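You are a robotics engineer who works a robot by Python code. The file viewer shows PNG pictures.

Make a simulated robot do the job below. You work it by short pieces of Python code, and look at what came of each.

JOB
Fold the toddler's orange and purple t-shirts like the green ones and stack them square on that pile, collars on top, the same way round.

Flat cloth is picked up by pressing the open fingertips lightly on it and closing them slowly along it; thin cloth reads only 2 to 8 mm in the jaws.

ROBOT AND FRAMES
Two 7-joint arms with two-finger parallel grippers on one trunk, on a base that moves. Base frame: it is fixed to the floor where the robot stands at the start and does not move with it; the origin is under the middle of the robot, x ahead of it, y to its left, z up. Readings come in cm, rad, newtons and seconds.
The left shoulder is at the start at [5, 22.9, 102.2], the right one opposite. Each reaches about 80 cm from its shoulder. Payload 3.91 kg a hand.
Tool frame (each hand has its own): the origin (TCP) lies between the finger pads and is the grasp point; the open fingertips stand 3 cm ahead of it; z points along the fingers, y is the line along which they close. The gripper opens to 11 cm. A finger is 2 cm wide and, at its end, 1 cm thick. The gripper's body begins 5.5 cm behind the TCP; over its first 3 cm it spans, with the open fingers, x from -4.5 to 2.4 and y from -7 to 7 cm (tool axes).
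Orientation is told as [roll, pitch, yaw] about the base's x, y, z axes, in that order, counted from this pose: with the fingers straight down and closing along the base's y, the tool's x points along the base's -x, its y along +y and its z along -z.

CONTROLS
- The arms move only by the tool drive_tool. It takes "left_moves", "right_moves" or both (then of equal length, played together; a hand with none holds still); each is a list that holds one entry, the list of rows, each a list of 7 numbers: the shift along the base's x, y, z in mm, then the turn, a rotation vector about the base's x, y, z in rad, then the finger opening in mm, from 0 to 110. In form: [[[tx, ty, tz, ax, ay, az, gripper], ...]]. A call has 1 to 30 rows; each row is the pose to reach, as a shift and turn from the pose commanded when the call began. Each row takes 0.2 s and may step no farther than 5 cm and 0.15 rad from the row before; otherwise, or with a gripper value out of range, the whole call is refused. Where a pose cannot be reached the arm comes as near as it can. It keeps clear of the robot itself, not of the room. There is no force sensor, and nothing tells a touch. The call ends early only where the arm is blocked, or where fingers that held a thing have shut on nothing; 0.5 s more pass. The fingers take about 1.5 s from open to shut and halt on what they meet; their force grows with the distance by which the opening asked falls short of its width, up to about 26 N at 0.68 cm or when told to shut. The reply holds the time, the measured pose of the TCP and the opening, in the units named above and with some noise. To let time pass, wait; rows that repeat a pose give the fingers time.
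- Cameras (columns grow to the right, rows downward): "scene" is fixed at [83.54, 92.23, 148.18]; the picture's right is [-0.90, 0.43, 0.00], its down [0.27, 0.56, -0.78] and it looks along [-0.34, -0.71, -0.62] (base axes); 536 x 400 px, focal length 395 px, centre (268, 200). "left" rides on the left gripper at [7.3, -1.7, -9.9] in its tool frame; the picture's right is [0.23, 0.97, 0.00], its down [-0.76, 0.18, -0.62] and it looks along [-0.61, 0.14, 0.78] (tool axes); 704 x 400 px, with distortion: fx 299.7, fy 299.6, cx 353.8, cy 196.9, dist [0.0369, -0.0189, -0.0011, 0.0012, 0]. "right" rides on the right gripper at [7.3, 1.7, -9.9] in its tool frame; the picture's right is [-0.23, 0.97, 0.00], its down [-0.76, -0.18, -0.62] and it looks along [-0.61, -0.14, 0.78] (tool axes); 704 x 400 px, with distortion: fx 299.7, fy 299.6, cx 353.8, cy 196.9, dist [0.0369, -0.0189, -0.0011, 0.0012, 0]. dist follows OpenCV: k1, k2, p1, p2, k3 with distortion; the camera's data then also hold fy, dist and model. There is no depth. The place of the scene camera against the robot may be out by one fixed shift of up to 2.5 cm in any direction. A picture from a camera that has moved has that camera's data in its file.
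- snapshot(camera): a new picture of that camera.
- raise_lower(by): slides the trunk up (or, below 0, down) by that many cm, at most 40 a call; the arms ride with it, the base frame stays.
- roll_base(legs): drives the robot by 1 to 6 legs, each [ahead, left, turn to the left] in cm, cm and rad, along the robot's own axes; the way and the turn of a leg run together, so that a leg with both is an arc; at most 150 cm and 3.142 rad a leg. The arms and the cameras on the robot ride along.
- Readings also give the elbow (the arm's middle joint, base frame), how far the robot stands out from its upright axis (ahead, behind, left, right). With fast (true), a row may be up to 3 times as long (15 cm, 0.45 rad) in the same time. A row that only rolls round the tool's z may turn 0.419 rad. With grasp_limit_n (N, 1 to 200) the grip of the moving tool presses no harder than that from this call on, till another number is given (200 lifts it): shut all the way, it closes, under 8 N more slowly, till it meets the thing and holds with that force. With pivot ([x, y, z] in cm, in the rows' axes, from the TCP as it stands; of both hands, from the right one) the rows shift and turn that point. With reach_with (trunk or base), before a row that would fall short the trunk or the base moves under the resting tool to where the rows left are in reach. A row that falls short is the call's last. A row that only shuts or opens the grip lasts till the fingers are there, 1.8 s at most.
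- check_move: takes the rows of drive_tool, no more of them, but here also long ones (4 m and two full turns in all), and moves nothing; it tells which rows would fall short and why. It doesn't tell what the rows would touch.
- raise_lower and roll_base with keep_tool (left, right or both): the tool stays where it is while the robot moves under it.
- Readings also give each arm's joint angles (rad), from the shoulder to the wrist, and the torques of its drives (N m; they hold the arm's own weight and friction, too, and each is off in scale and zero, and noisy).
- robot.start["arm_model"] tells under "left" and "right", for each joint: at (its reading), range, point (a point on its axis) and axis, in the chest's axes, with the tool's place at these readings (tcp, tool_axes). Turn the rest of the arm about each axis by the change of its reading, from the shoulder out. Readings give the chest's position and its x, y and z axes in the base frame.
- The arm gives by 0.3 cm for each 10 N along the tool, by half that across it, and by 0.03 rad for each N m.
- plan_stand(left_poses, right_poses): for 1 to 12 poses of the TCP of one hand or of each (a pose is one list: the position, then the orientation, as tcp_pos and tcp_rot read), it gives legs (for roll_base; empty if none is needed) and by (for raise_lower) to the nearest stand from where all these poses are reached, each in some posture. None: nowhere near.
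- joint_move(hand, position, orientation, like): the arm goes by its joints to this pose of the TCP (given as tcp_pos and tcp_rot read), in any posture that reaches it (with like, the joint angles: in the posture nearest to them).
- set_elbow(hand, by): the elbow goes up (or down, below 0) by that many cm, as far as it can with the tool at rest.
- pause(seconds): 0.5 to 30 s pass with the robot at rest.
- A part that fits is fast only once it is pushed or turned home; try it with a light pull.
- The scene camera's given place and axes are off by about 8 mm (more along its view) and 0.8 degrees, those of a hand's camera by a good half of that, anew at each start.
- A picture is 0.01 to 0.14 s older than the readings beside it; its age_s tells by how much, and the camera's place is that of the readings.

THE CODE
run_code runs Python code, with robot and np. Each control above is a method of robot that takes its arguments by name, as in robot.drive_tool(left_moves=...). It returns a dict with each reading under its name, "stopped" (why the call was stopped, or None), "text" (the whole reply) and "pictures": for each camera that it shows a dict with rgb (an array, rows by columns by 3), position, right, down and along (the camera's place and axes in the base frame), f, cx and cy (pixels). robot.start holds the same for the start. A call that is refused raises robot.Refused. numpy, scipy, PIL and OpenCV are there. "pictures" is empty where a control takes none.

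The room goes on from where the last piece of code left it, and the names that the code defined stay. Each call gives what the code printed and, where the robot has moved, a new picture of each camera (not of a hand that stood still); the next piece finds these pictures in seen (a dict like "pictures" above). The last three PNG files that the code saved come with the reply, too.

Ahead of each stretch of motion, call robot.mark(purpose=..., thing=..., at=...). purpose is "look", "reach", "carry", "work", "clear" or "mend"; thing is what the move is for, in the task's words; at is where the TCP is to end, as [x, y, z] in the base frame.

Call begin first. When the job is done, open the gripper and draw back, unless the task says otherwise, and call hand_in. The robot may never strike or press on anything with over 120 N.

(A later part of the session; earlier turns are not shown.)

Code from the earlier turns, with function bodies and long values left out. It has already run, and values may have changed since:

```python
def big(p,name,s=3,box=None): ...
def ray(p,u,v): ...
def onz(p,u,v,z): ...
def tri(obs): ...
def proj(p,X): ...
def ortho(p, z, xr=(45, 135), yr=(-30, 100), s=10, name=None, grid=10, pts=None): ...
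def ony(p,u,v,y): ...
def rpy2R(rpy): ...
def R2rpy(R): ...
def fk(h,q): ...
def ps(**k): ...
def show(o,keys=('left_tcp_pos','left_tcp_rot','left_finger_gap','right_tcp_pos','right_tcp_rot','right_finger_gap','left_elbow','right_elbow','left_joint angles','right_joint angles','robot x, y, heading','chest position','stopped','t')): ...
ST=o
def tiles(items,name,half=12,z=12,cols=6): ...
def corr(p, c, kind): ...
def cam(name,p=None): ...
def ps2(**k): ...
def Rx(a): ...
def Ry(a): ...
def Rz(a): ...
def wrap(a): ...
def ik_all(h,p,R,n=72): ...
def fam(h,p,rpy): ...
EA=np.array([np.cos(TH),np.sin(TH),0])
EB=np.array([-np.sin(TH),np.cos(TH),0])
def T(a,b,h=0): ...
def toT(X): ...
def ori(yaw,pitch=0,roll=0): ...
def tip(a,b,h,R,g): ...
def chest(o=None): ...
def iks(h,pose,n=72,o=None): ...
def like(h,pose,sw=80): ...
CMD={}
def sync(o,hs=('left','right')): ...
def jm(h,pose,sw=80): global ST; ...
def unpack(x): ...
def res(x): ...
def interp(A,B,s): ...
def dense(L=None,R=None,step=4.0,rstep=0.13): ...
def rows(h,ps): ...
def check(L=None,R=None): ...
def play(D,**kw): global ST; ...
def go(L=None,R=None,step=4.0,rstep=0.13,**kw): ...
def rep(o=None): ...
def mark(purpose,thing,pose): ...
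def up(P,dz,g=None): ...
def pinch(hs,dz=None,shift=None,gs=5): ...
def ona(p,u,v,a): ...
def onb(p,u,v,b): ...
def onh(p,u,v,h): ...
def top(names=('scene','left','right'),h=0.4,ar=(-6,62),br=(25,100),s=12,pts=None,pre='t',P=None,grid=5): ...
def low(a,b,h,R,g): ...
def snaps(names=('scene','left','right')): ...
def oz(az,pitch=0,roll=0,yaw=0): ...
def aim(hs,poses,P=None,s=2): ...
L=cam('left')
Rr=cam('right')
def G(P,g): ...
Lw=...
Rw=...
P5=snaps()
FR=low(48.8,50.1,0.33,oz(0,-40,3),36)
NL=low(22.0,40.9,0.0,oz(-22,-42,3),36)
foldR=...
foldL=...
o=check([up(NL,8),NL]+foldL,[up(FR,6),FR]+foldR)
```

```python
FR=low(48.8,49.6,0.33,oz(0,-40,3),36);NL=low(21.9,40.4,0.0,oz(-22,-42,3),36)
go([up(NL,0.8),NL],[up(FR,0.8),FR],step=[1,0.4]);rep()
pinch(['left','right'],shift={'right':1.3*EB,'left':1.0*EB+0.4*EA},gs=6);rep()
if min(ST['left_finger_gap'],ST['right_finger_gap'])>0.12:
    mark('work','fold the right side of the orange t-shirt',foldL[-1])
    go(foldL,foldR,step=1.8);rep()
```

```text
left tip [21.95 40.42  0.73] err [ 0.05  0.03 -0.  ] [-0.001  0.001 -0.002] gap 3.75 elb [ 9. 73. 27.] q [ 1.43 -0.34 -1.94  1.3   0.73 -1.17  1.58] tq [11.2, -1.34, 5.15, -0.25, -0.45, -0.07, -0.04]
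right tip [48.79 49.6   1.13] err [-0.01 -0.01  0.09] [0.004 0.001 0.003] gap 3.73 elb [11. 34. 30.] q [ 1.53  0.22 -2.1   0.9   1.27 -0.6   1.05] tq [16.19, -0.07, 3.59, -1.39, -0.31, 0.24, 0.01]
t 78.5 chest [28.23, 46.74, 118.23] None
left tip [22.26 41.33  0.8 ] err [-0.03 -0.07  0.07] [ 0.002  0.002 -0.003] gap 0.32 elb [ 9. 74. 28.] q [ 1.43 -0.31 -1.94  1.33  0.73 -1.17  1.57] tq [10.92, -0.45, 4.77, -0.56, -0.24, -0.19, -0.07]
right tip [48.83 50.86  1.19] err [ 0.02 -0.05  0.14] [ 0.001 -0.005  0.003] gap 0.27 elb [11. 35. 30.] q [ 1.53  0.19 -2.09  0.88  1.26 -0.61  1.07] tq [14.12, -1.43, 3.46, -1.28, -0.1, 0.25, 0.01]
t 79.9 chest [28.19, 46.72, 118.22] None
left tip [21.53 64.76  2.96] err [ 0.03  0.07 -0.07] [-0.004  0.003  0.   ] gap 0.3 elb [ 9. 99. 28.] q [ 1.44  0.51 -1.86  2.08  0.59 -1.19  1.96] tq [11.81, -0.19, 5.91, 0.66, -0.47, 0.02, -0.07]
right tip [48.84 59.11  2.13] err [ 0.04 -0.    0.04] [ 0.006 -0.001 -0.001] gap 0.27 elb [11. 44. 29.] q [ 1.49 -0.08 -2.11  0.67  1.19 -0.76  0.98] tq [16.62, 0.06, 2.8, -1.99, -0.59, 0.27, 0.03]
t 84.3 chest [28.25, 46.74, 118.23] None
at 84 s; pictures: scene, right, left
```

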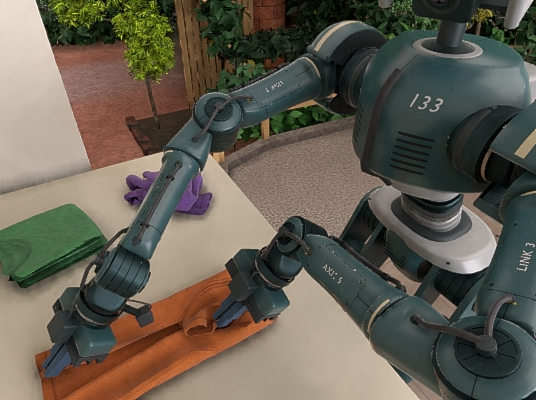

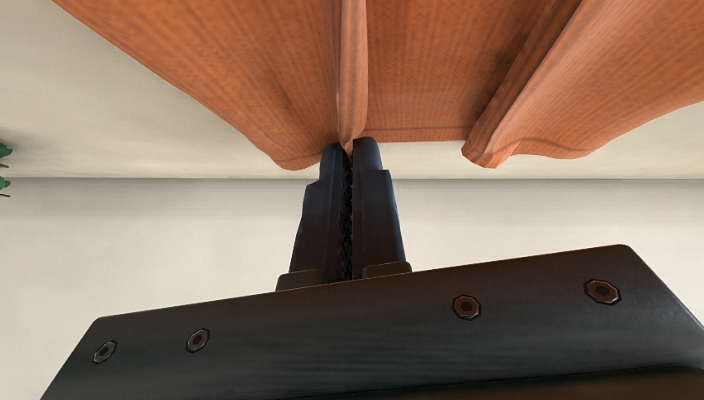

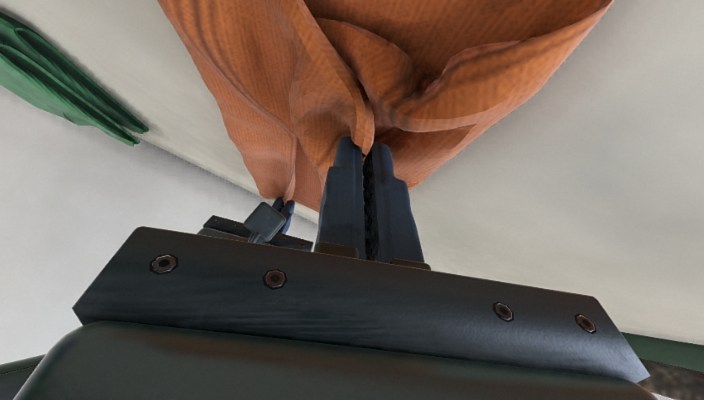

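```python
Q=snaps();top(('scene',),P=Q,h=1.5,ar=(0,56),br=(40,80),s=18)
Rr=cam('right',Q['right']);L=cam('left',Q['left'])
print('hem: right fold',ona(Rr,278,165,50),'left fold',ona(Rr,592,152,50))
big(Q['scene'],'a.png',5,(20,230,310,400));rep()
```

```text
hem: right fold [50.  55.1  2.1] left fold [50.  70.8  1.6]
left tip [21.53 64.76  2.96] err [ 0.03  0.07 -0.07] [-0.004  0.003  0.   ] gap 0.3 elb [ 9. 99. 28.] q [ 1.44  0.51 -1.86  2.08  0.59 -1.19  1.96] tq [11.81, -0.19, 5.91, 0.66, -0.47, 0.02, -0.07]
right tip [48.84 59.11  2.13] err [ 0.04 -0.    0.04] [ 0.006 -0.001 -0.001] gap 0.27 elb [11. 44. 29.] q [ 1.49 -0.08 -2.11  0.67  1.19 -0.76  0.98] tq [16.62, 0.06, 2.8, -1.99, -0.59, 0.27, 0.03]
t 84.3 chest [28.25, 46.74, 118.23] None
at 84 s; pictures: tscene.png, a.png
```

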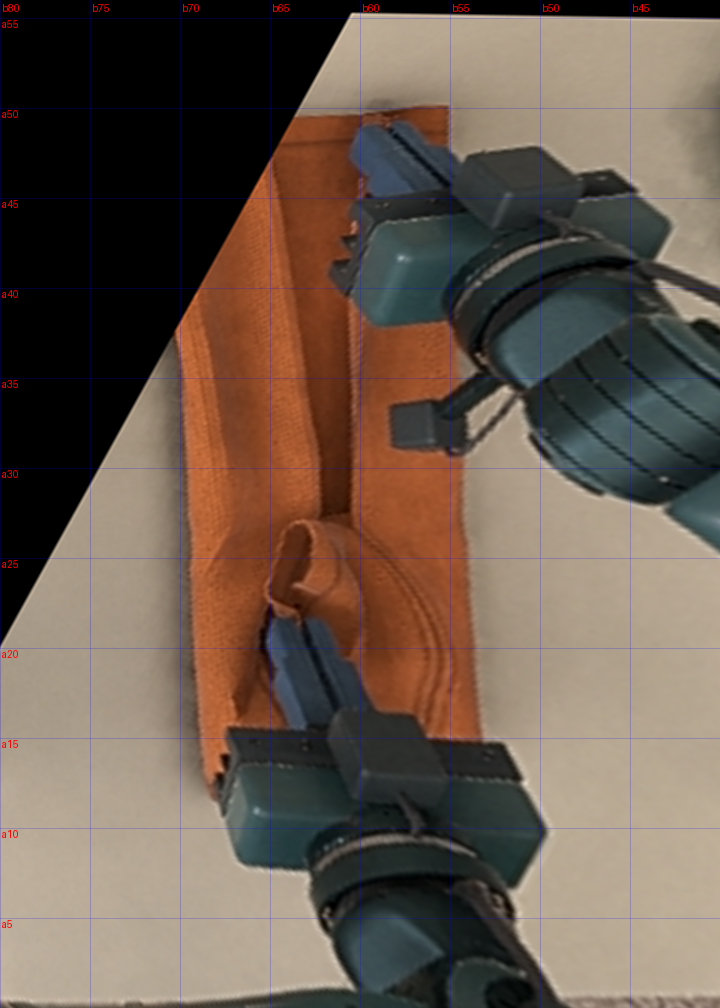

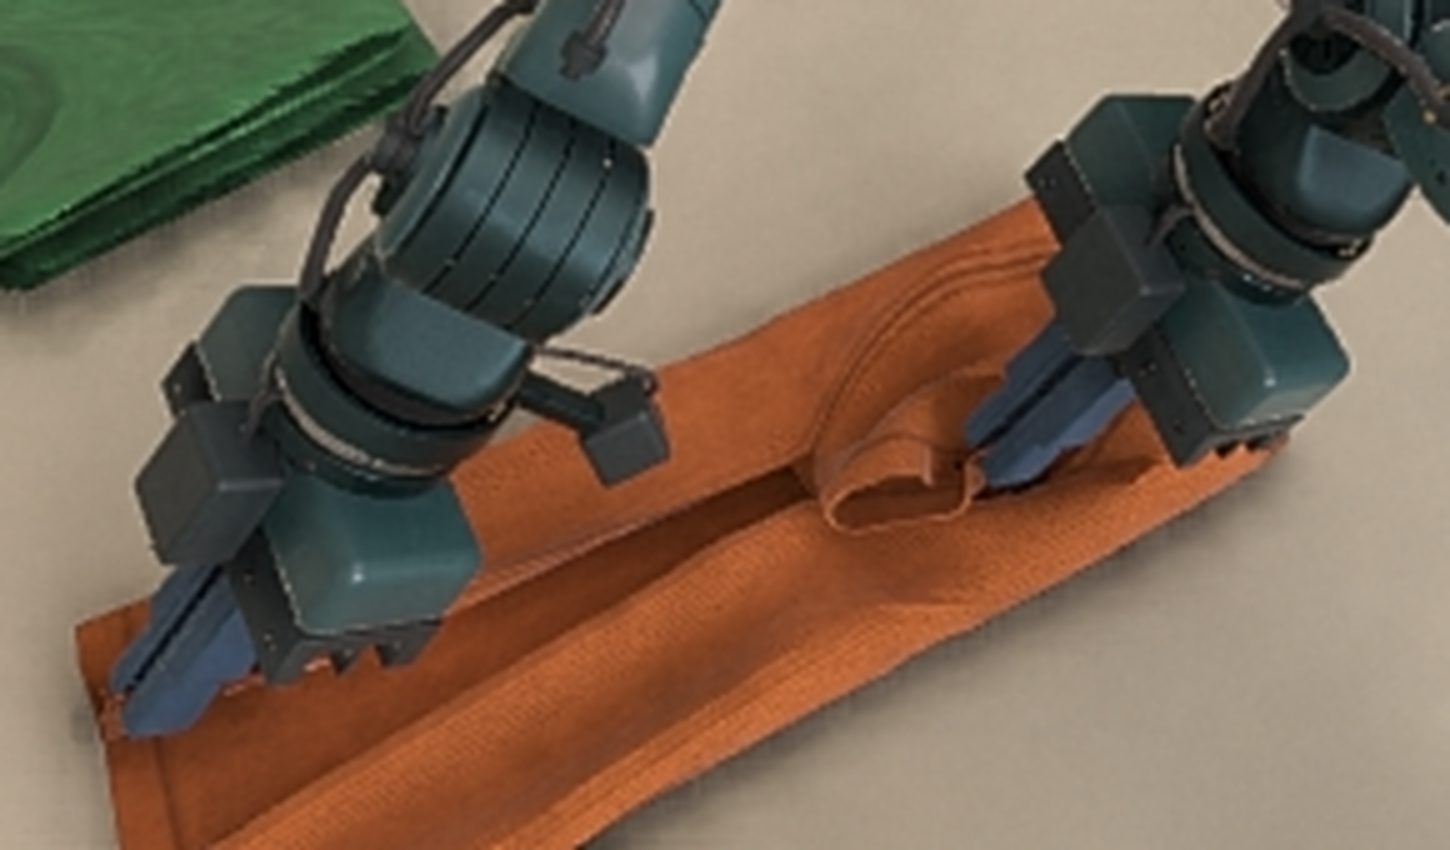

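```python
HL=tip(11.6,69.5,12,oz(0,0,-10,-90),36);HR=tip(13.6,53.5,12,oz(0,0,10,90),36)
Lw=[G(CMD['left'],18),G(CMD['left'],18),low(22.3,67.5,2.4,oz(2,-36,-16),20),low(20,70,10,oz(0,-28,-14,-10),30),HL]
Rw=[G(CMD['right'],18),G(CMD['right'],18),low(48.8,61.1,1.6,oz(6,-42,-10),18),low(45,57,10,oz(5,-35,-5,10),30),HR]
o=check(Lw,Rw)
if 'every row' in o['text']:
    mark('reach','shoulders of the orange t-shirt',HL)
    go(Lw,Rw,step=[1,1,0.8,2.7,4],rstep=0.145);rep()
    P6=snaps();top(P=P6,h=0.6,ar=(0,56),br=(45,80),s=18)
```

```text
every row is in reach
left tip [11.6  69.46 11.99] err [-0.   -0.04 -0.  ] [0.002 0.    0.003] gap 3.65 elb [  6. 102.  39.] q [ 1.84  0.64 -1.81  2.13  1.73 -1.22 -0.12] tq [10.82, -0.47, 5.35, -1.45, 0.07, 0.22, -0.11]
right tip [13.57 53.49 12.04] err [-0.04 -0.01  0.05] [-0.001 -0.004 -0.001] gap 3.56 elb [ 4. 22. 41.] q [ 1.94  0.66 -1.94  2.07  1.81 -1.15 -0.26] tq [10.2, -1.22, 5.06, -1.28, -0.04, 0.25, -0.07]
t 89.2 chest [28.25, 46.74, 118.33] None
at 89 s; pictures: scene, right, left, tscene.png, tleft.png, tright.png
```

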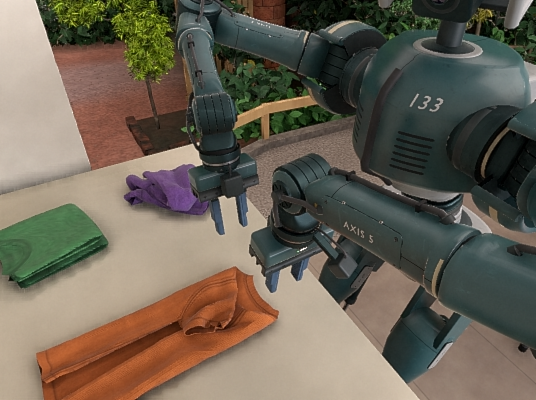

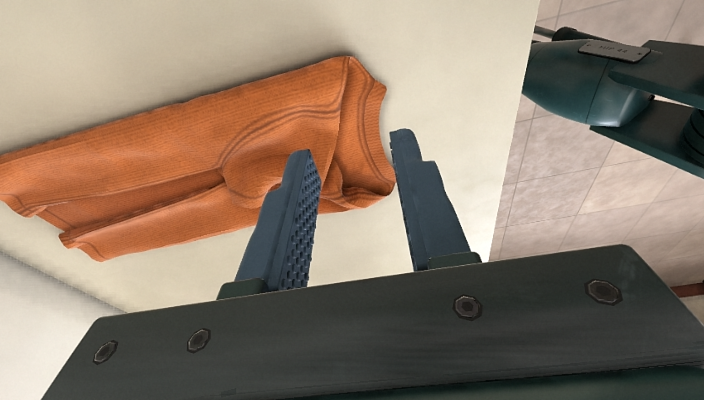

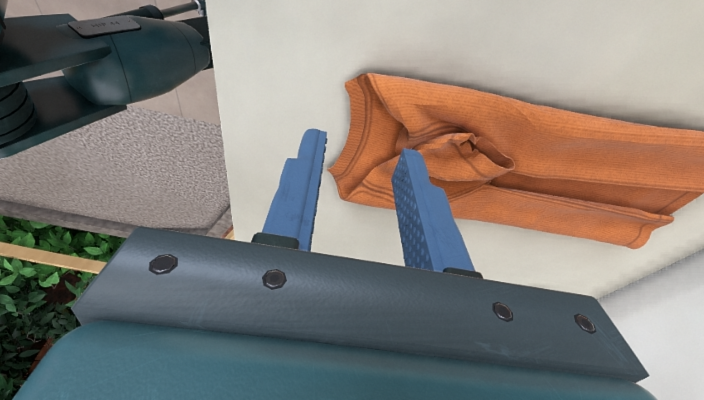

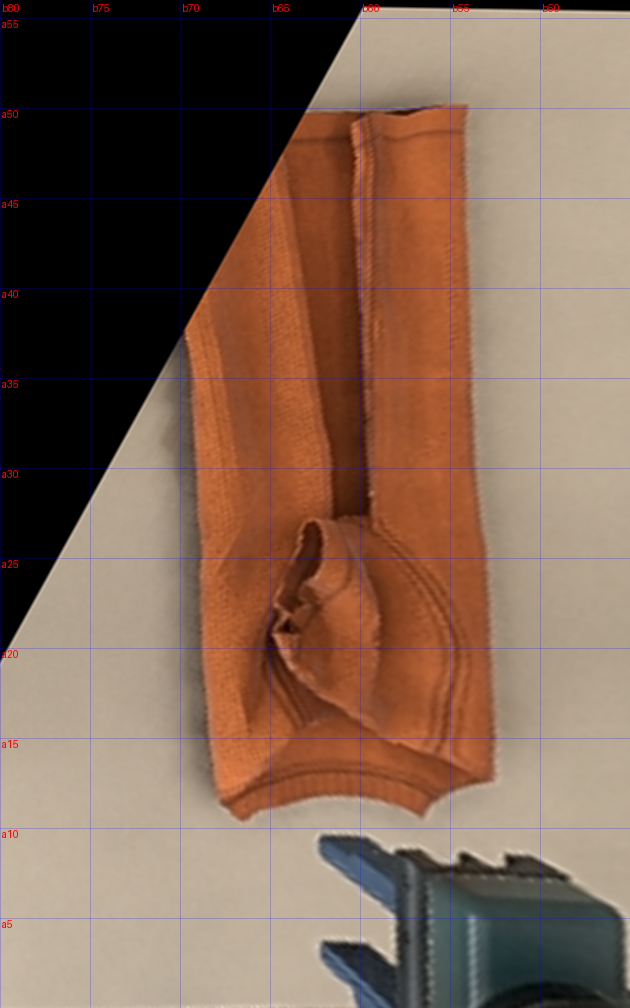

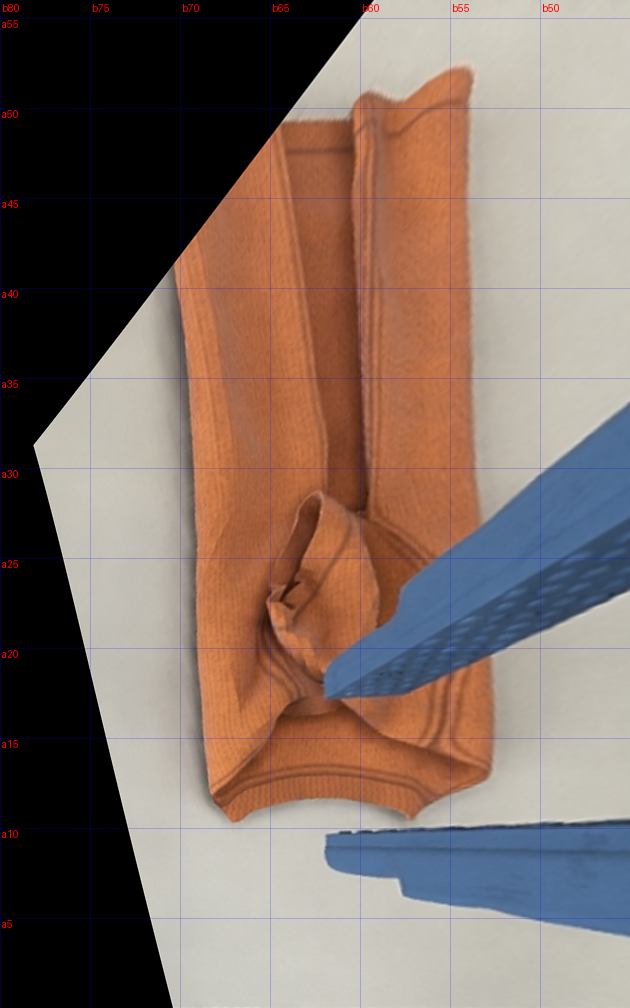

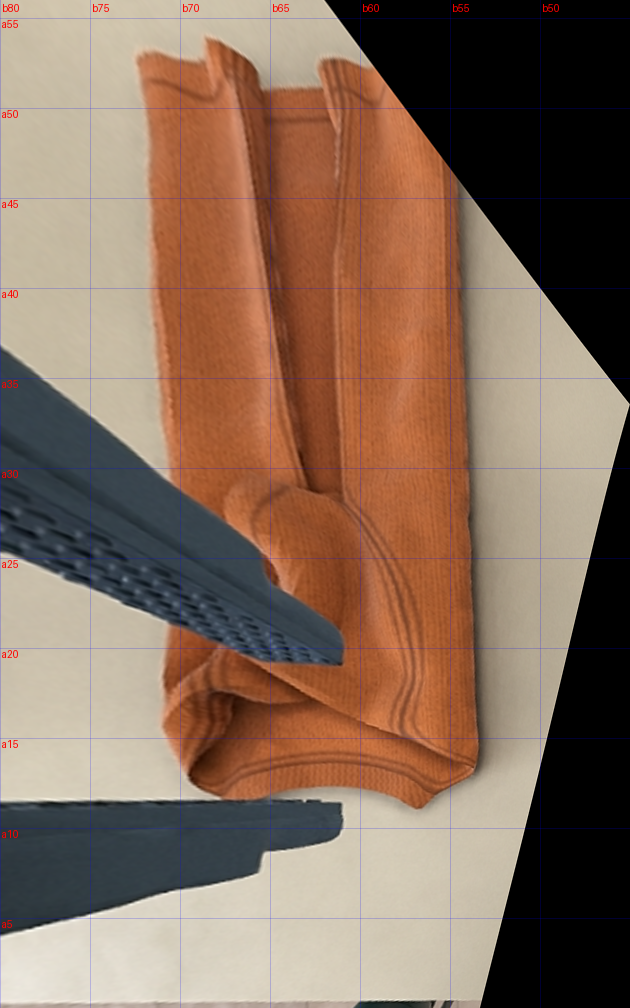

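```python
HL=low(11.6,67.3,-0.05,oz(0,-6,-10,-90),34);HR=low(13.4,55.2,0.2,oz(0,-6,10,90),34)
pathH=[(17,6,-12),(24,11.5,-20),(31,14.5,-26),(39,11.5,-33),(45,7,-38),(48.8,3.4,-40)]
HfL=[tip(a,67.3+2.2*(a-13)/36,h,oz(0,p,-10,-90),0) for a,h,p in pathH]
HfR=[tip(a+1.8-2.1*(a-13)/36,55.2+2.0*(a-13)/36,h+.2,oz(0,p,10,90),0) for a,h,p in pathH]
o=check([up(HL,2),HL]+HfL,[up(HR,2),HR]+HfR)
if 'every row' in o['text']:
    go([up(HL,3),up(HL,0.8),HL],[up(HR,3),up(HR,0.8),HR],step=[3,1.2,0.4]);rep()
    pinch(['left','right'],shift={'right':1.3*EA,'left':1.3*EA},gs=6);rep()
    if min(ST['left_finger_gap'],ST['right_finger_gap'])>0.12:
        mark('work','fold the orange t-shirt in half',HfL[-1])
        go(HfL[:3],HfR[:3],step=2.3);rep()
```

```text
every row is in reach
left tip [11.59 67.27  0.34] err [ 0.   -0.02  0.01] [-0.002  0.004  0.002] gap 3.35 elb [ 9. 99. 33.] q [ 1.63  0.51 -2.    2.11  1.27 -1.04  0.12] tq [11.17, 0.09, 5.07, 0.59, -0.02, 0.1, -0.06]
right tip [13.44 55.22  0.69] err [0.03 0.02 0.11] [-0.    -0.004  0.   ] gap 3.27 elb [ 7. 25. 36.] q [ 1.74  0.56 -2.1   2.08  1.35 -0.94  0.01] tq [10.41, 0.11, 3.97, 0.84, 0.01, 0.04, 0.0]
t 91.3 chest [28.25, 46.74, 118.22] None
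left tip [12.83 67.23  0.45] err [-0.08 -0.06  0.12] [-0.003 -0.003  0.001] gap 0.19 elb [ 9. 99. 33.] q [ 1.63  0.51 -1.99  2.07  1.29 -1.03  0.08] tq [10.56, 0.23, 4.79, -0.21, -0.18, 0.09, -0.07]
right tip [14.58 55.22  0.79] err [-0.11  0.01  0.21] [-0.002  0.002  0.002] gap 0.46 elb [ 8. 25. 36.] q [ 1.73  0.55 -2.1   2.04  1.39 -0.94 -0.05] tq [9.94, -0.72, 3.7, -0.49, -0.29, 0.01, -0.02]
t 92.9 chest [28.19, 46.75, 118.24] None
left tip [31.   68.36 14.52] err [ 0.01 -0.03  0.02] [-0.002  0.002  0.   ] gap 0.0 elb [ 8. 98. 39.] q [ 1.85  0.49 -1.87  1.72  1.39 -1.07 -0.21] tq [13.27, 0.83, 5.89, -1.58, -0.42, 0.35, -0.02]
right tip [31.72 56.21 14.67] err [-0.03  0.   -0.04] [ 0.002 -0.    -0.001] gap 0.43 elb [ 7. 27. 41.] q [ 1.92  0.46 -1.97  1.68  1.47 -0.99 -0.25] tq [13.4, 0.54, 5.59, -1.48, -0.46, 0.3, 0.04]
t 95.7 chest [28.24, 46.74, 118.2] None
at 96 s; pictures: scene, right, left
```

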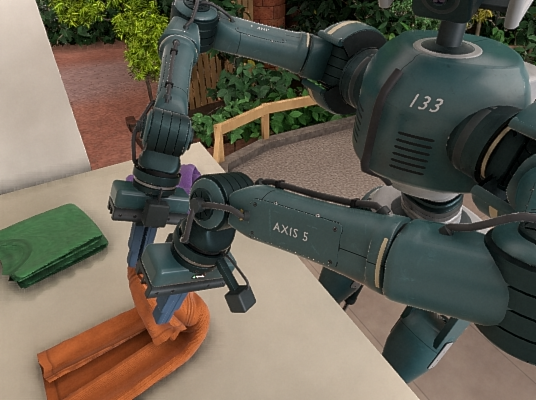

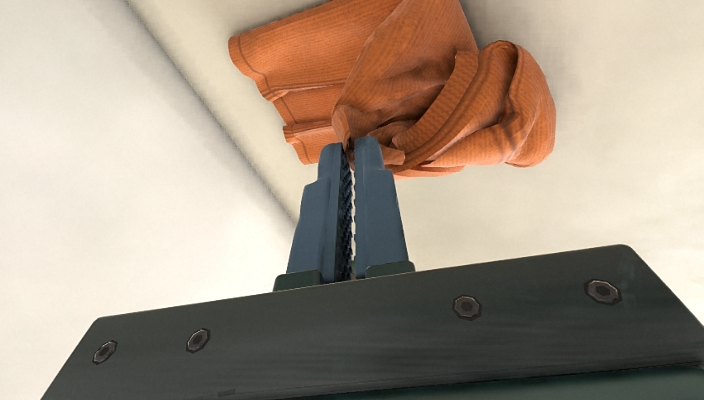

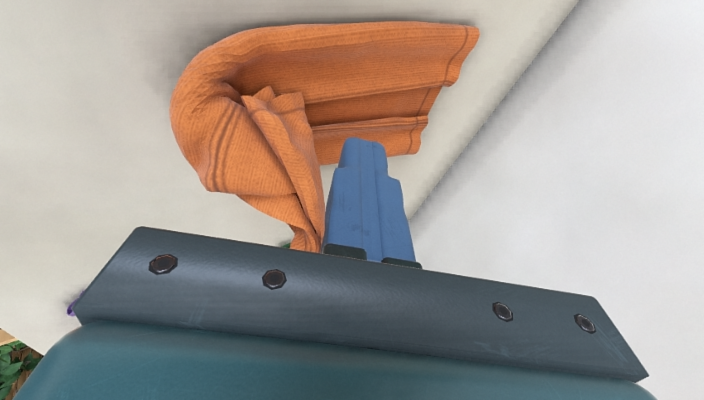

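```python
P7=snaps()
big(P7['left'],'a.png',4,(150,0,500,270));big(P7['right'],'b.png',4,(210,0,570,200));big(P7['scene'],'c.png',6,(30,220,240,400))
```

```text
at 97 s; pictures: a.png, b.png, c.png
```

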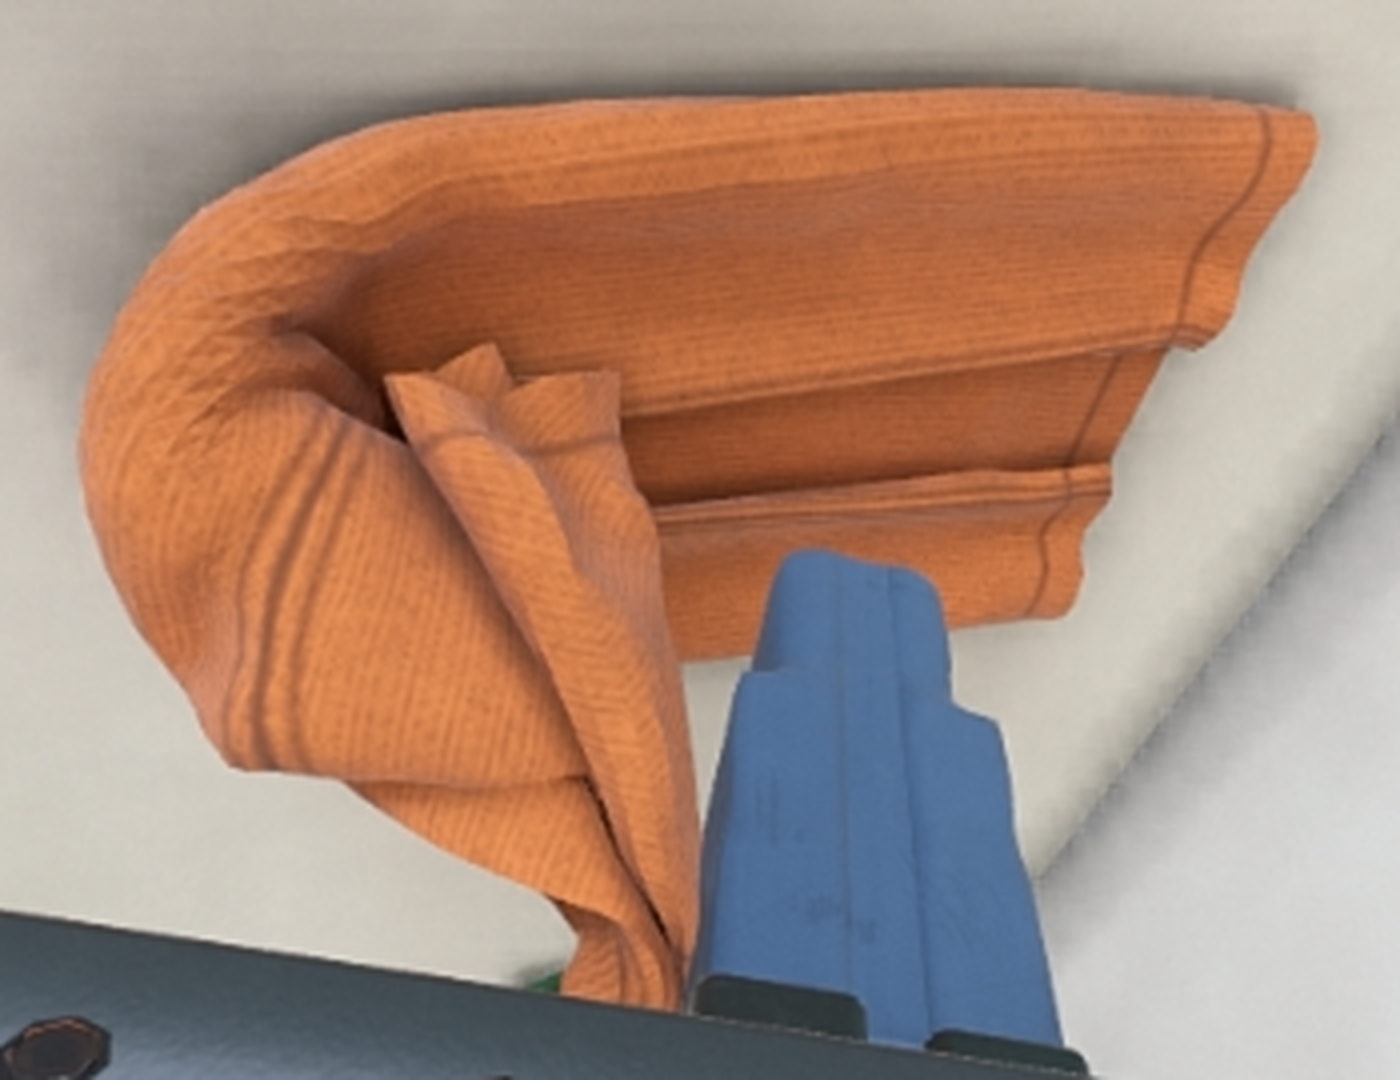

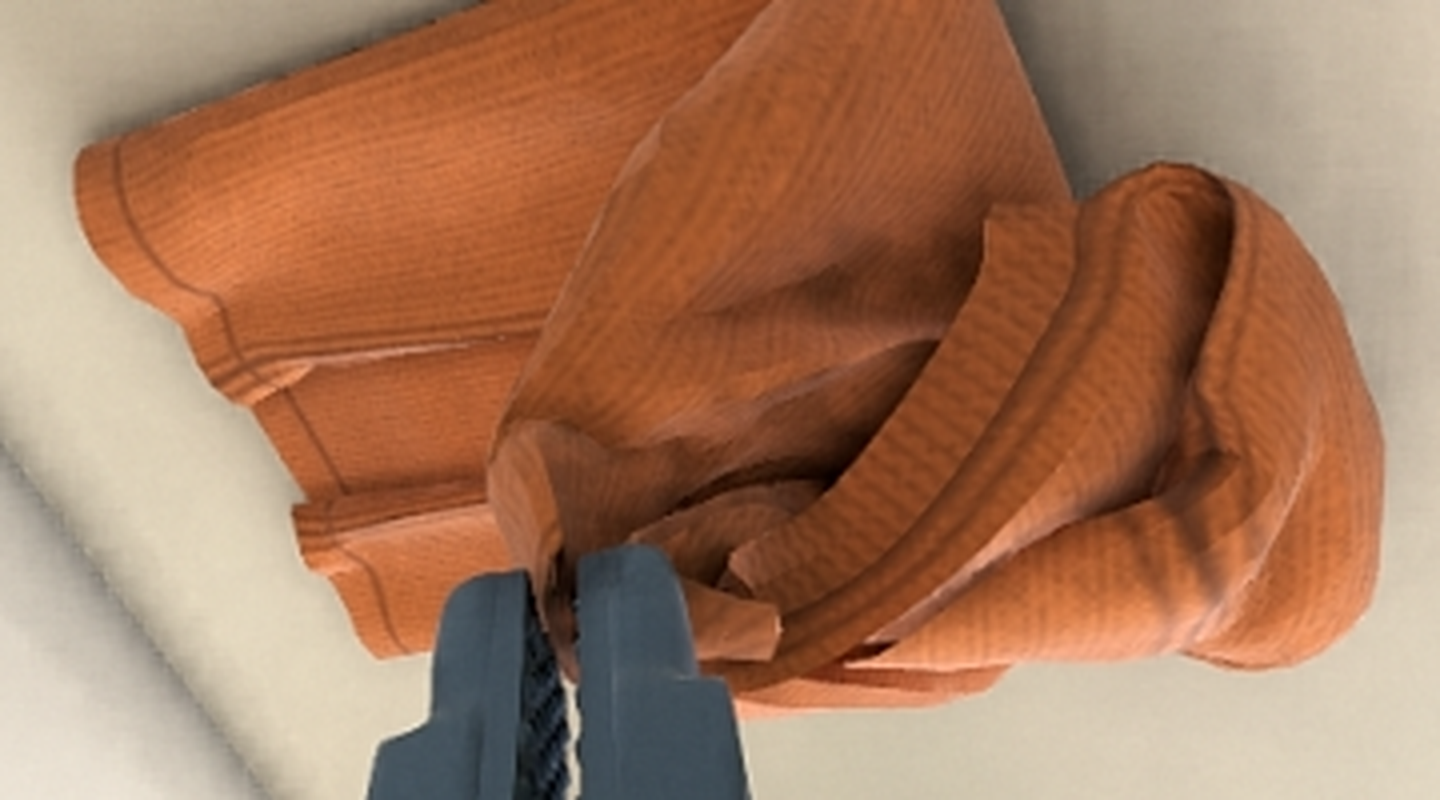

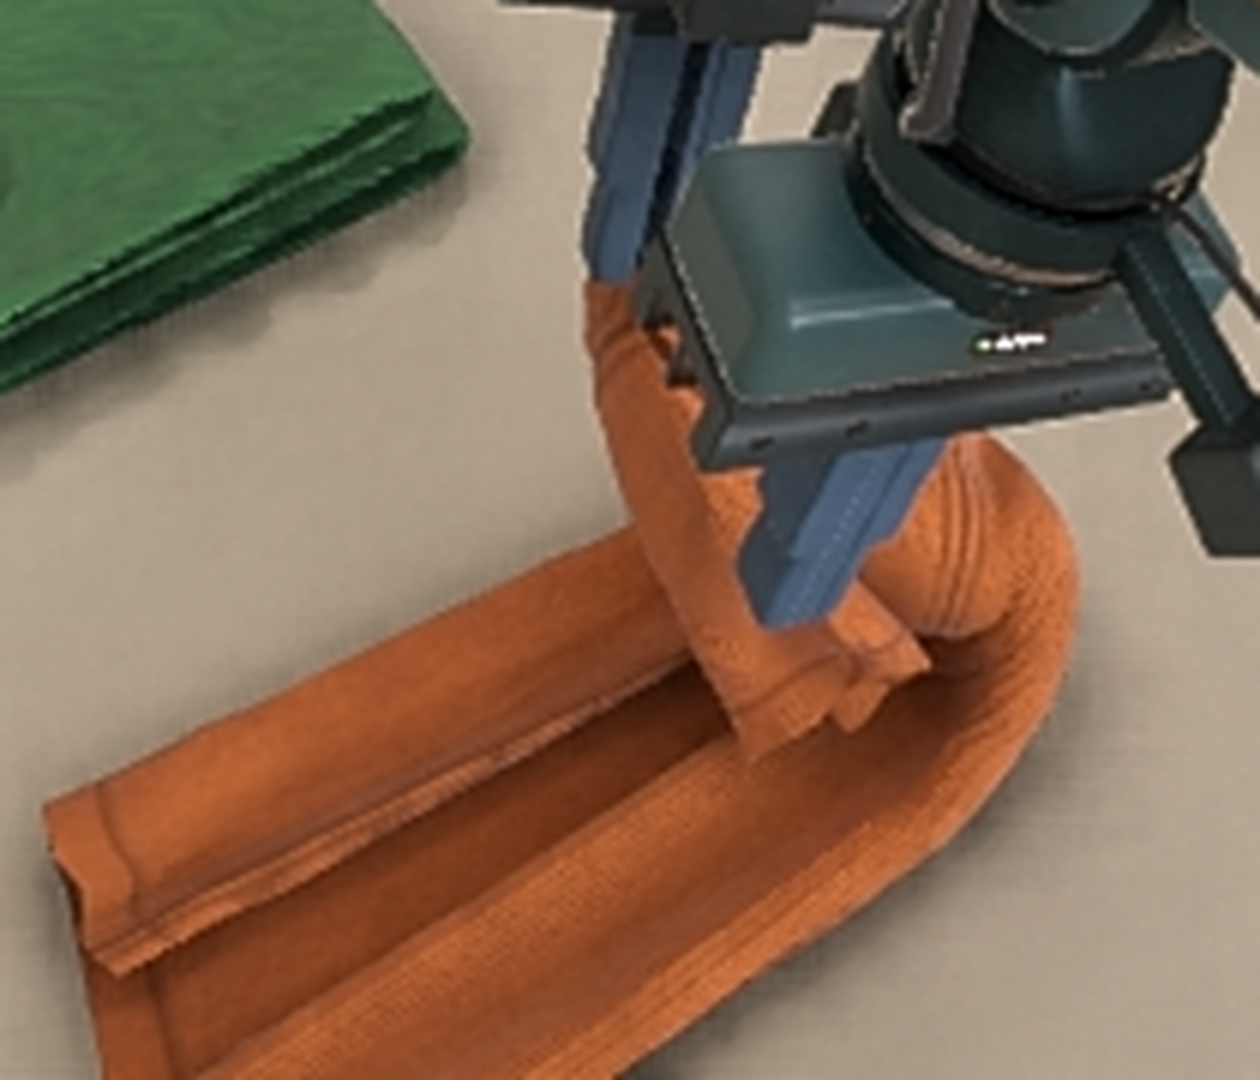

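```python
def triT(obs):
    X_,e=tri(obs);return toT(X_).round(1),e
L=cam('left',P7['left']);Rr=cam('right',P7['right']);s=cam('scene',P7['scene'])
print('shoulder seam',triT([(L,215,192),(Rr,507,162)]))
print('sleeve tipA',triT([(L,150+390/4,378/4),(s,30+928/6,220+662/6)]),'tipB',triT([(L,150+618/4,375/4),(s,30+750/6,220+760/6)]))
for h in(6,8,10,12): print(h,'neckL',onh(Rr,210+1160/4,165/4,h),'rib end',onh(Rr,210+990/4,210/4,h),'rib other',onh(Rr,210+735/4,560/4,h))
print('roll',onb(L,170,110,69),onb(s,30+1080/6,220+580/6,68))
```

```text
shoulder seam (array([24.9, 60.9,  9.7]), [0.43, 0.43])
sleeve tipA (array([27.3, 65. ,  4.7]), [0.11, 0.11]) tipB (array([32.4, 63.9,  2.4]), [0.05, 0.05])
6 neckL [26.4 55.7  6. ] rib end [28.5 56.   6. ] rib other [33.8 62.6  6. ]
8 neckL [26.2 54.7  8. ] rib end [28.1 55.   8. ] rib other [32.8 60.9  8. ]
10 neckL [26.  53.8 10. ] rib end [27.7 54.  10. ] rib other [31.7 59.1 10. ]
12 neckL [25.8 52.8 12. ] rib end [27.2 53.  12. ] rib other [30.7 57.4 12. ]
roll [22.8 69.  11.8] [23.6 68.   9.7]
at 97 s; pictures: none, as the robot has not moved
```

```python
Lw=[tip(31,70,16,oz(0,-15,-14,-90),40),tip(31,70,16,oz(0,-10,-16,-90),45)]
Rw=[tip(39,56.5,12.5,oz(0,-33,12,90),0),tip(44,56.8,8.5,oz(0,-37,14,90),0)]
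mark('mend','slipped shoulder of the orange t-shirt',Rw[-1])
go(Lw,Rw,step=1.6);rep()
P8=snaps()
big(P8['left'],'a.png',3,(150,0,650,270));big(P8['right'],'b.png',3,(210,0,704,270));big(P8['scene'],'c.png',6,(20,220,240,400))
```

```text
left tip [31.   69.93 16.02] err [-0.01 -0.07  0.02] [ 0.001 -0.003 -0.   ] gap 4.56 elb [ 8. 99. 38.] q [ 1.78  0.53 -1.74  1.5   1.77 -1.2  -0.59] tq [14.3, -0.06, 6.13, -1.46, -0.05, 0.35, -0.05]
right tip [43.99 56.78  8.49] err [-0.02 -0.01 -0.01] [-0.001 -0.002 -0.003] gap 0.43 elb [10. 32. 35.] q [ 1.68  0.3  -1.99  1.22  1.28 -0.71 -0.32] tq [16.16, -0.07, 5.34, -1.05, -0.51, 0.34, 0.0]
t 99.3 chest [28.27, 46.74, 118.26] None
at 99 s; pictures: scene, right, left, a.png, b.png, c.png
```

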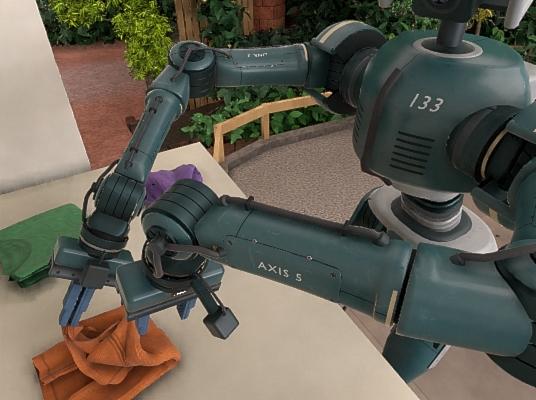

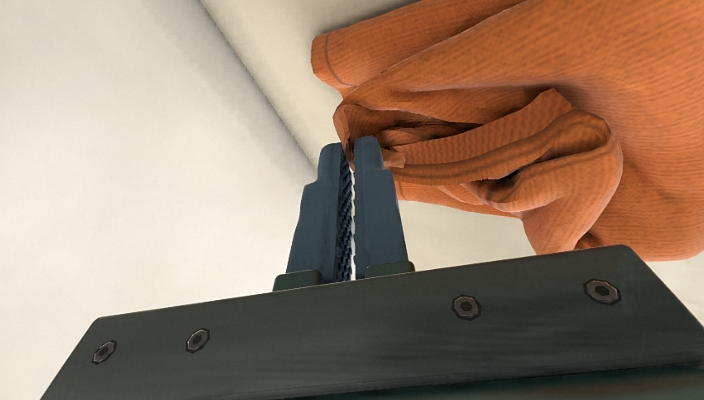

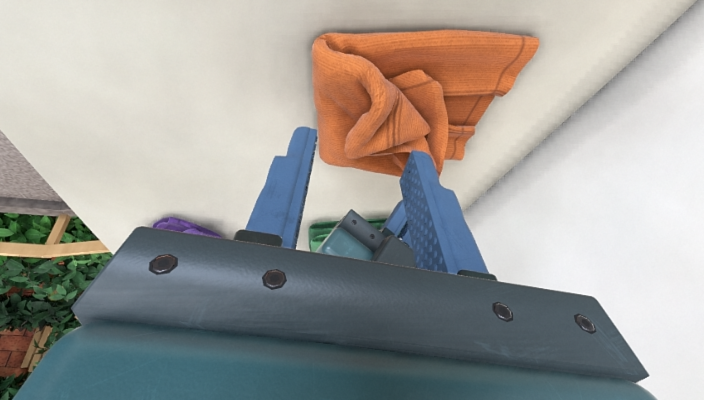

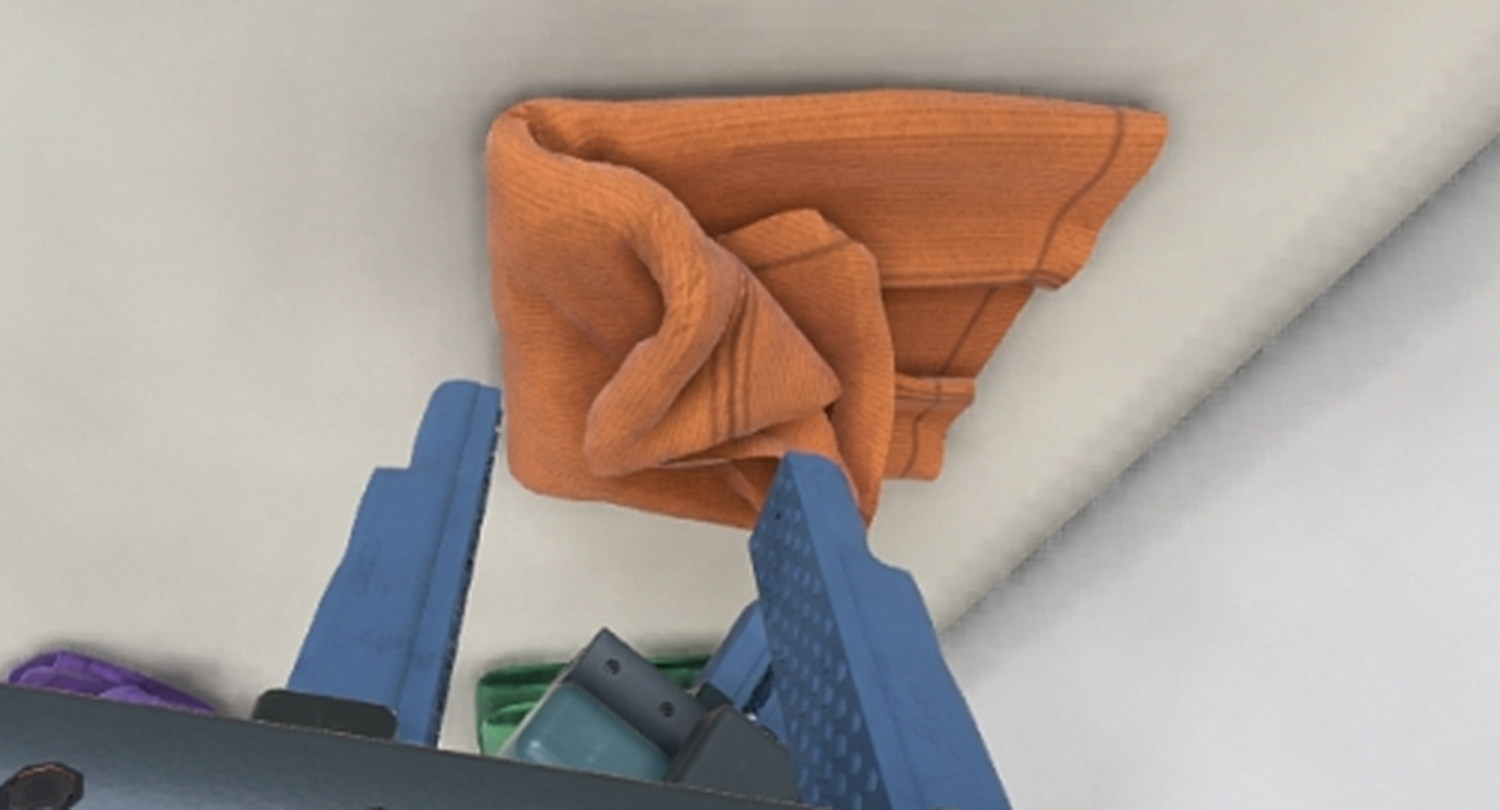

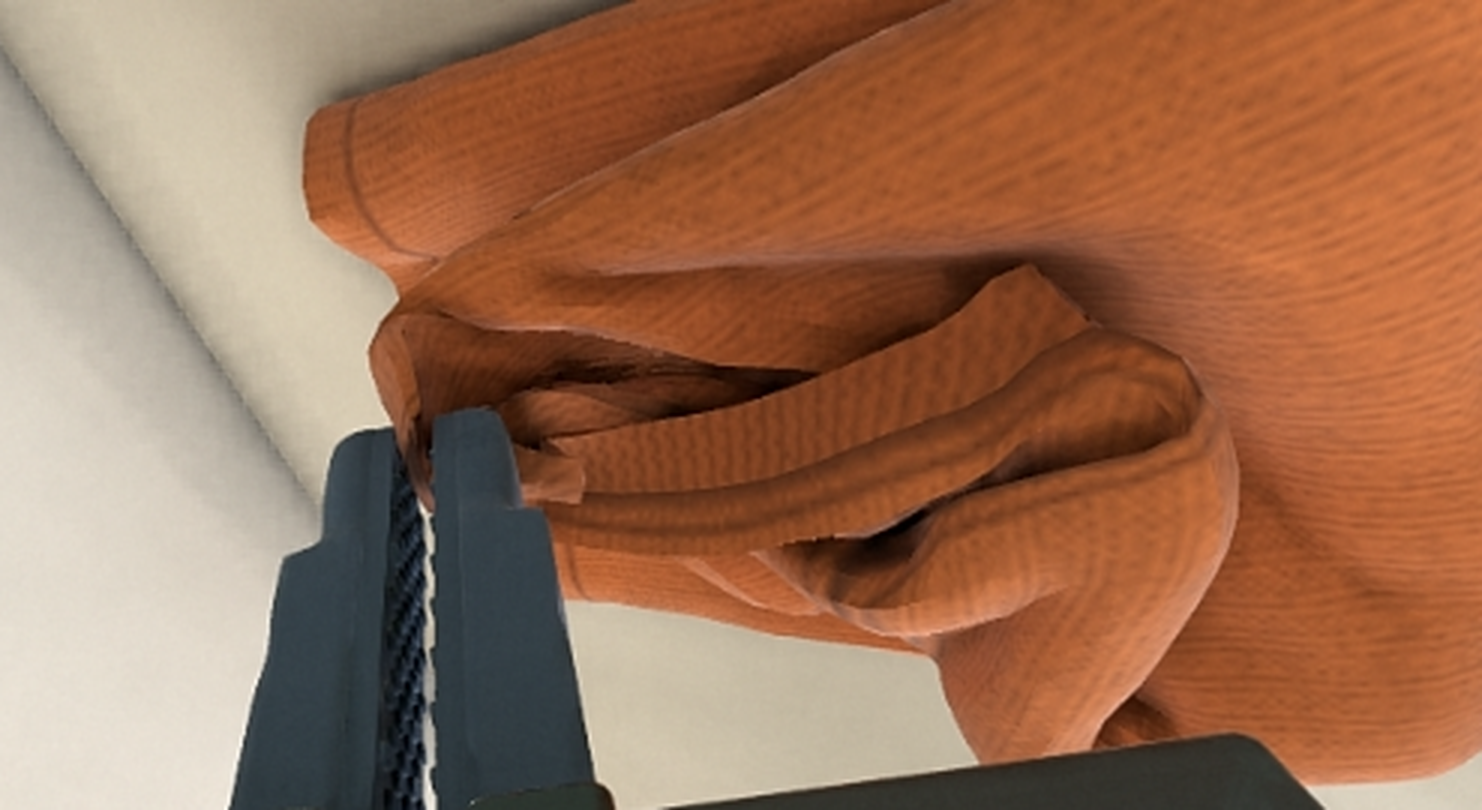

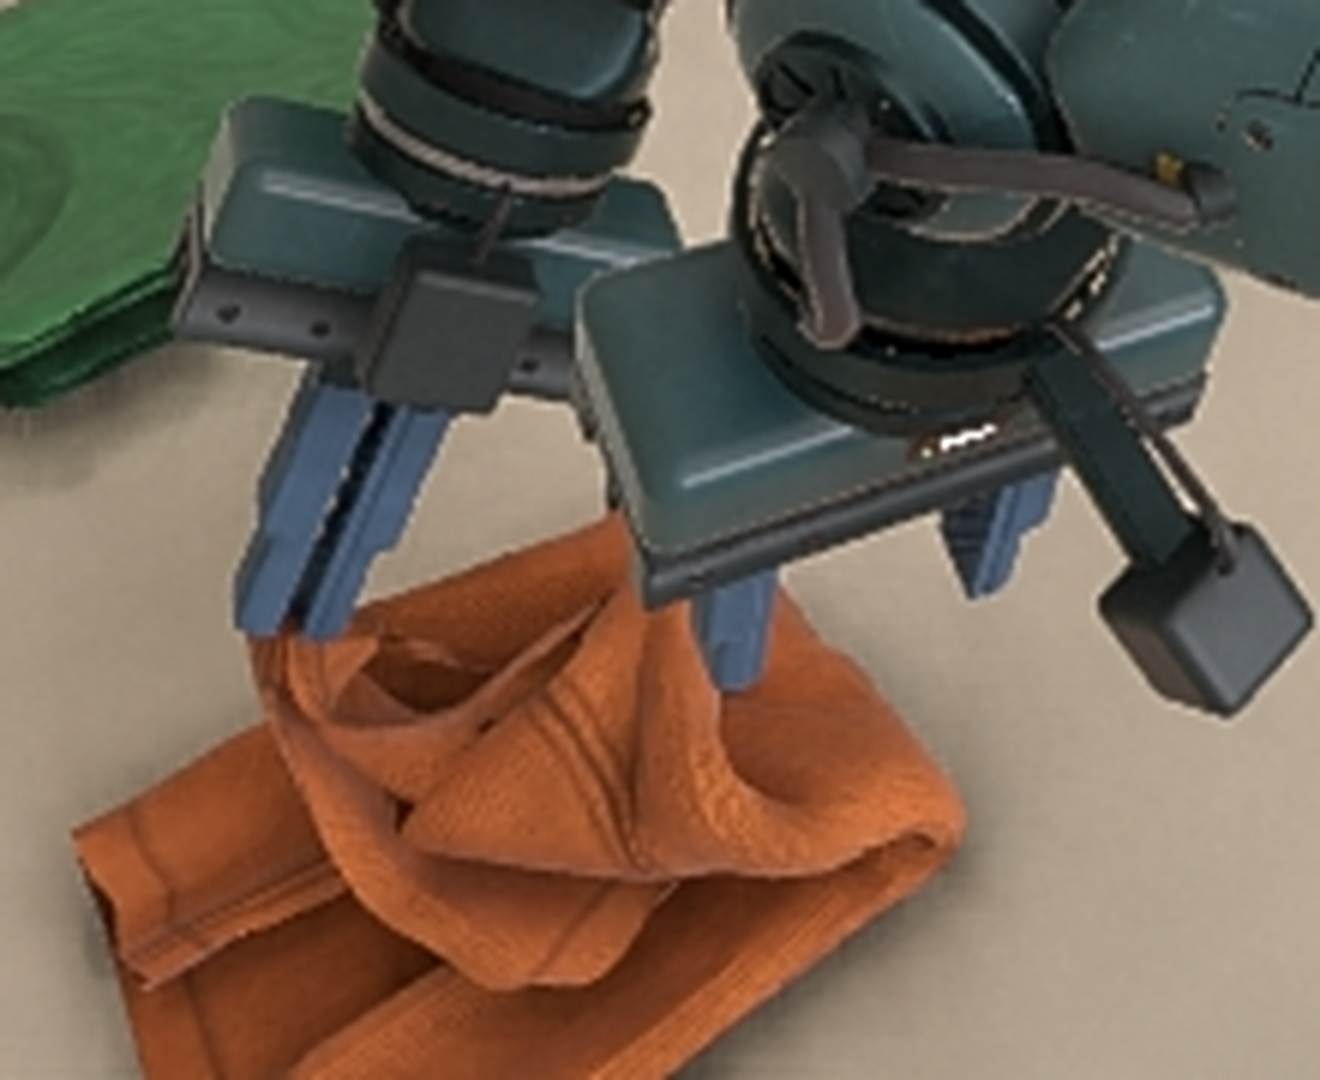

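```python
L=cam('left',P8['left']);Rr=cam('right',P8['right']);s=cam('scene',P8['scene'])
l_=lambda u,v:(L,150+u/3,v/3);r_=lambda u,v:(Rr,210+u/3,v/3);s_=lambda u,v:(s,20+u/6,220+v/6)
print('corner',triT([l_(608,468),r_(1190,385)]))
print('seam top',triT([l_(730,438),r_(860,612),s_(545,685)]))
print('seam low',triT([l_(748,285),s_(638,865)]))
print('flap pt',triT([l_(835,392),s_(408,840)]))
print('ridge bend',triT([l_(690,250),s_(700,820)]))
print('crease L',triT([l_(505,120),s_(955,820)]))
print('hem R',triT([l_(940,475),r_(305,200),s_(75,835)]),'hem L',onh(*l_(1165,120),1.2))
print('crease R',onh(*l_(520,485),1.5))
top(('left','scene'),P=P8,h=1.0,ar=(20,56),br=(45,80),s=18)
```

```text
corner (array([35. , 57.4,  4.5]), [0.01, 0.01])
seam top (array([38. , 61.1,  6.2]), [0.16, 0.18, 0.13])
seam low (array([37.1, 65.7,  4.1]), [0.12, 0.12])
flap pt (array([42.3, 61.7,  3.6]), [0.14, 0.14])
ridge bend (array([35.4, 65.3,  3.3]), [0.41, 0.41])
crease L (array([29.5, 68.1,  3. ]), [0.18, 0.18])
hem R (array([50.7, 56.1,  2. ]), [0.27, 0.54, 0.32]) hem L [48.7 71.3  1.2]
crease R [32.8 52.4  1.5]
at 99 s; pictures: tleft.png, tscene.png
```

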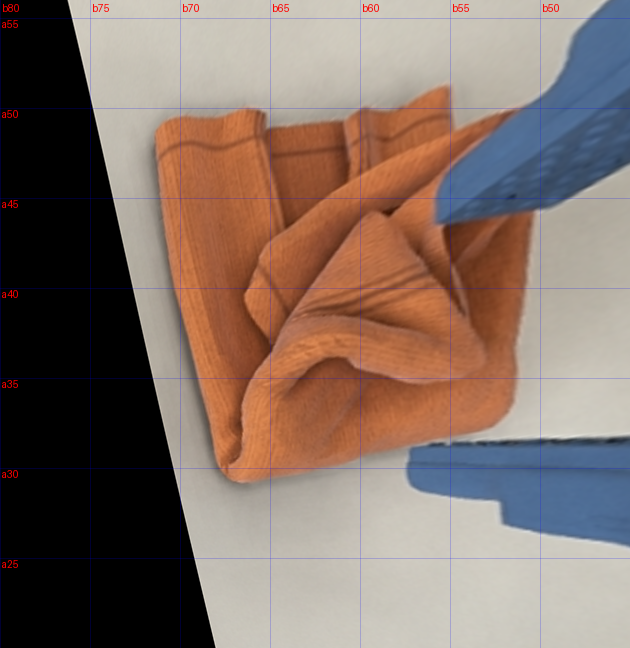

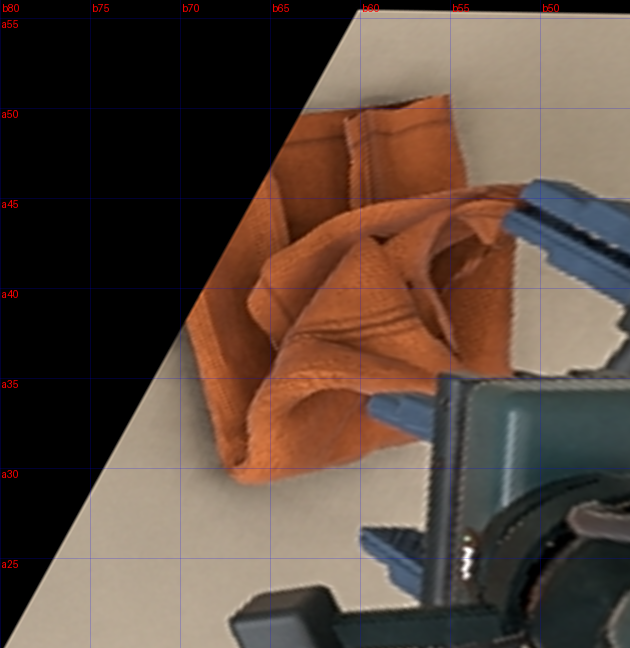

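```python
CL=tip(36.4,59.5,3.8,oz(0,-32,-22,-90),45)
def back(P,d,g=None): return (P[0]-P[1][:,2]*d,P[1],P[2] if g is None else g)
RT=tip(44,56.8,8.0,oz(0,-18,42,90),0)
unL=[tip(38,61.5,8,oz(0,-32,-24,-70),0),tip(42,67,10,oz(0,-36,-24,-35),0),tip(45.5,69.8,7,oz(0,-40,-20,-5),0),tip(46.8,70,3.6,oz(0,-40,-20,5),0)]
unR=[tip(44,56.8,8.5,oz(0,-22,38,90),0),tip(44.5,56.8,9,oz(0,-30,28,90),0),tip(46.8,56.8,6.8,oz(0,-36,20,90),0),tip(48.5,56.8,3.8,oz(0,-38,16,90),0)]
o=check([back(CL,7),CL]+unL,[RT,RT]+unR)
if 'every row' in o['text']:
    mark('mend','slipped shoulder of the orange t-shirt',CL)
    go([back(CL,8),back(CL,4)],[RT,RT],step=2);rep();aim(('left',),(CL,))
```

```text
every row is in reach
left tip [34.27 60.76  6.88] err [-0.01 -0.01 -0.06] [-0.     0.001  0.   ] gap 4.56 elb [11. 94. 34.] q [ 1.63  0.34 -1.91  1.56  1.06 -0.79  0.07] tq [14.96, 0.93, 6.4, -0.74, -0.37, 0.27, -0.07]
right tip [44.   56.78  8.01] err [-0.   -0.02  0.01] [ 0.002  0.    -0.003] gap 0.43 elb [10. 31. 27.] q [ 1.39  0.35 -1.5   0.83  2.03 -0.88 -1.22] tq [16.63, -0.46, 4.7, 1.12, 0.32, 0.5, 0.03]
t 101.6 chest [28.26, 46.75, 118.27] None
at 102 s; pictures: scene, right, left, aim_left.png
```

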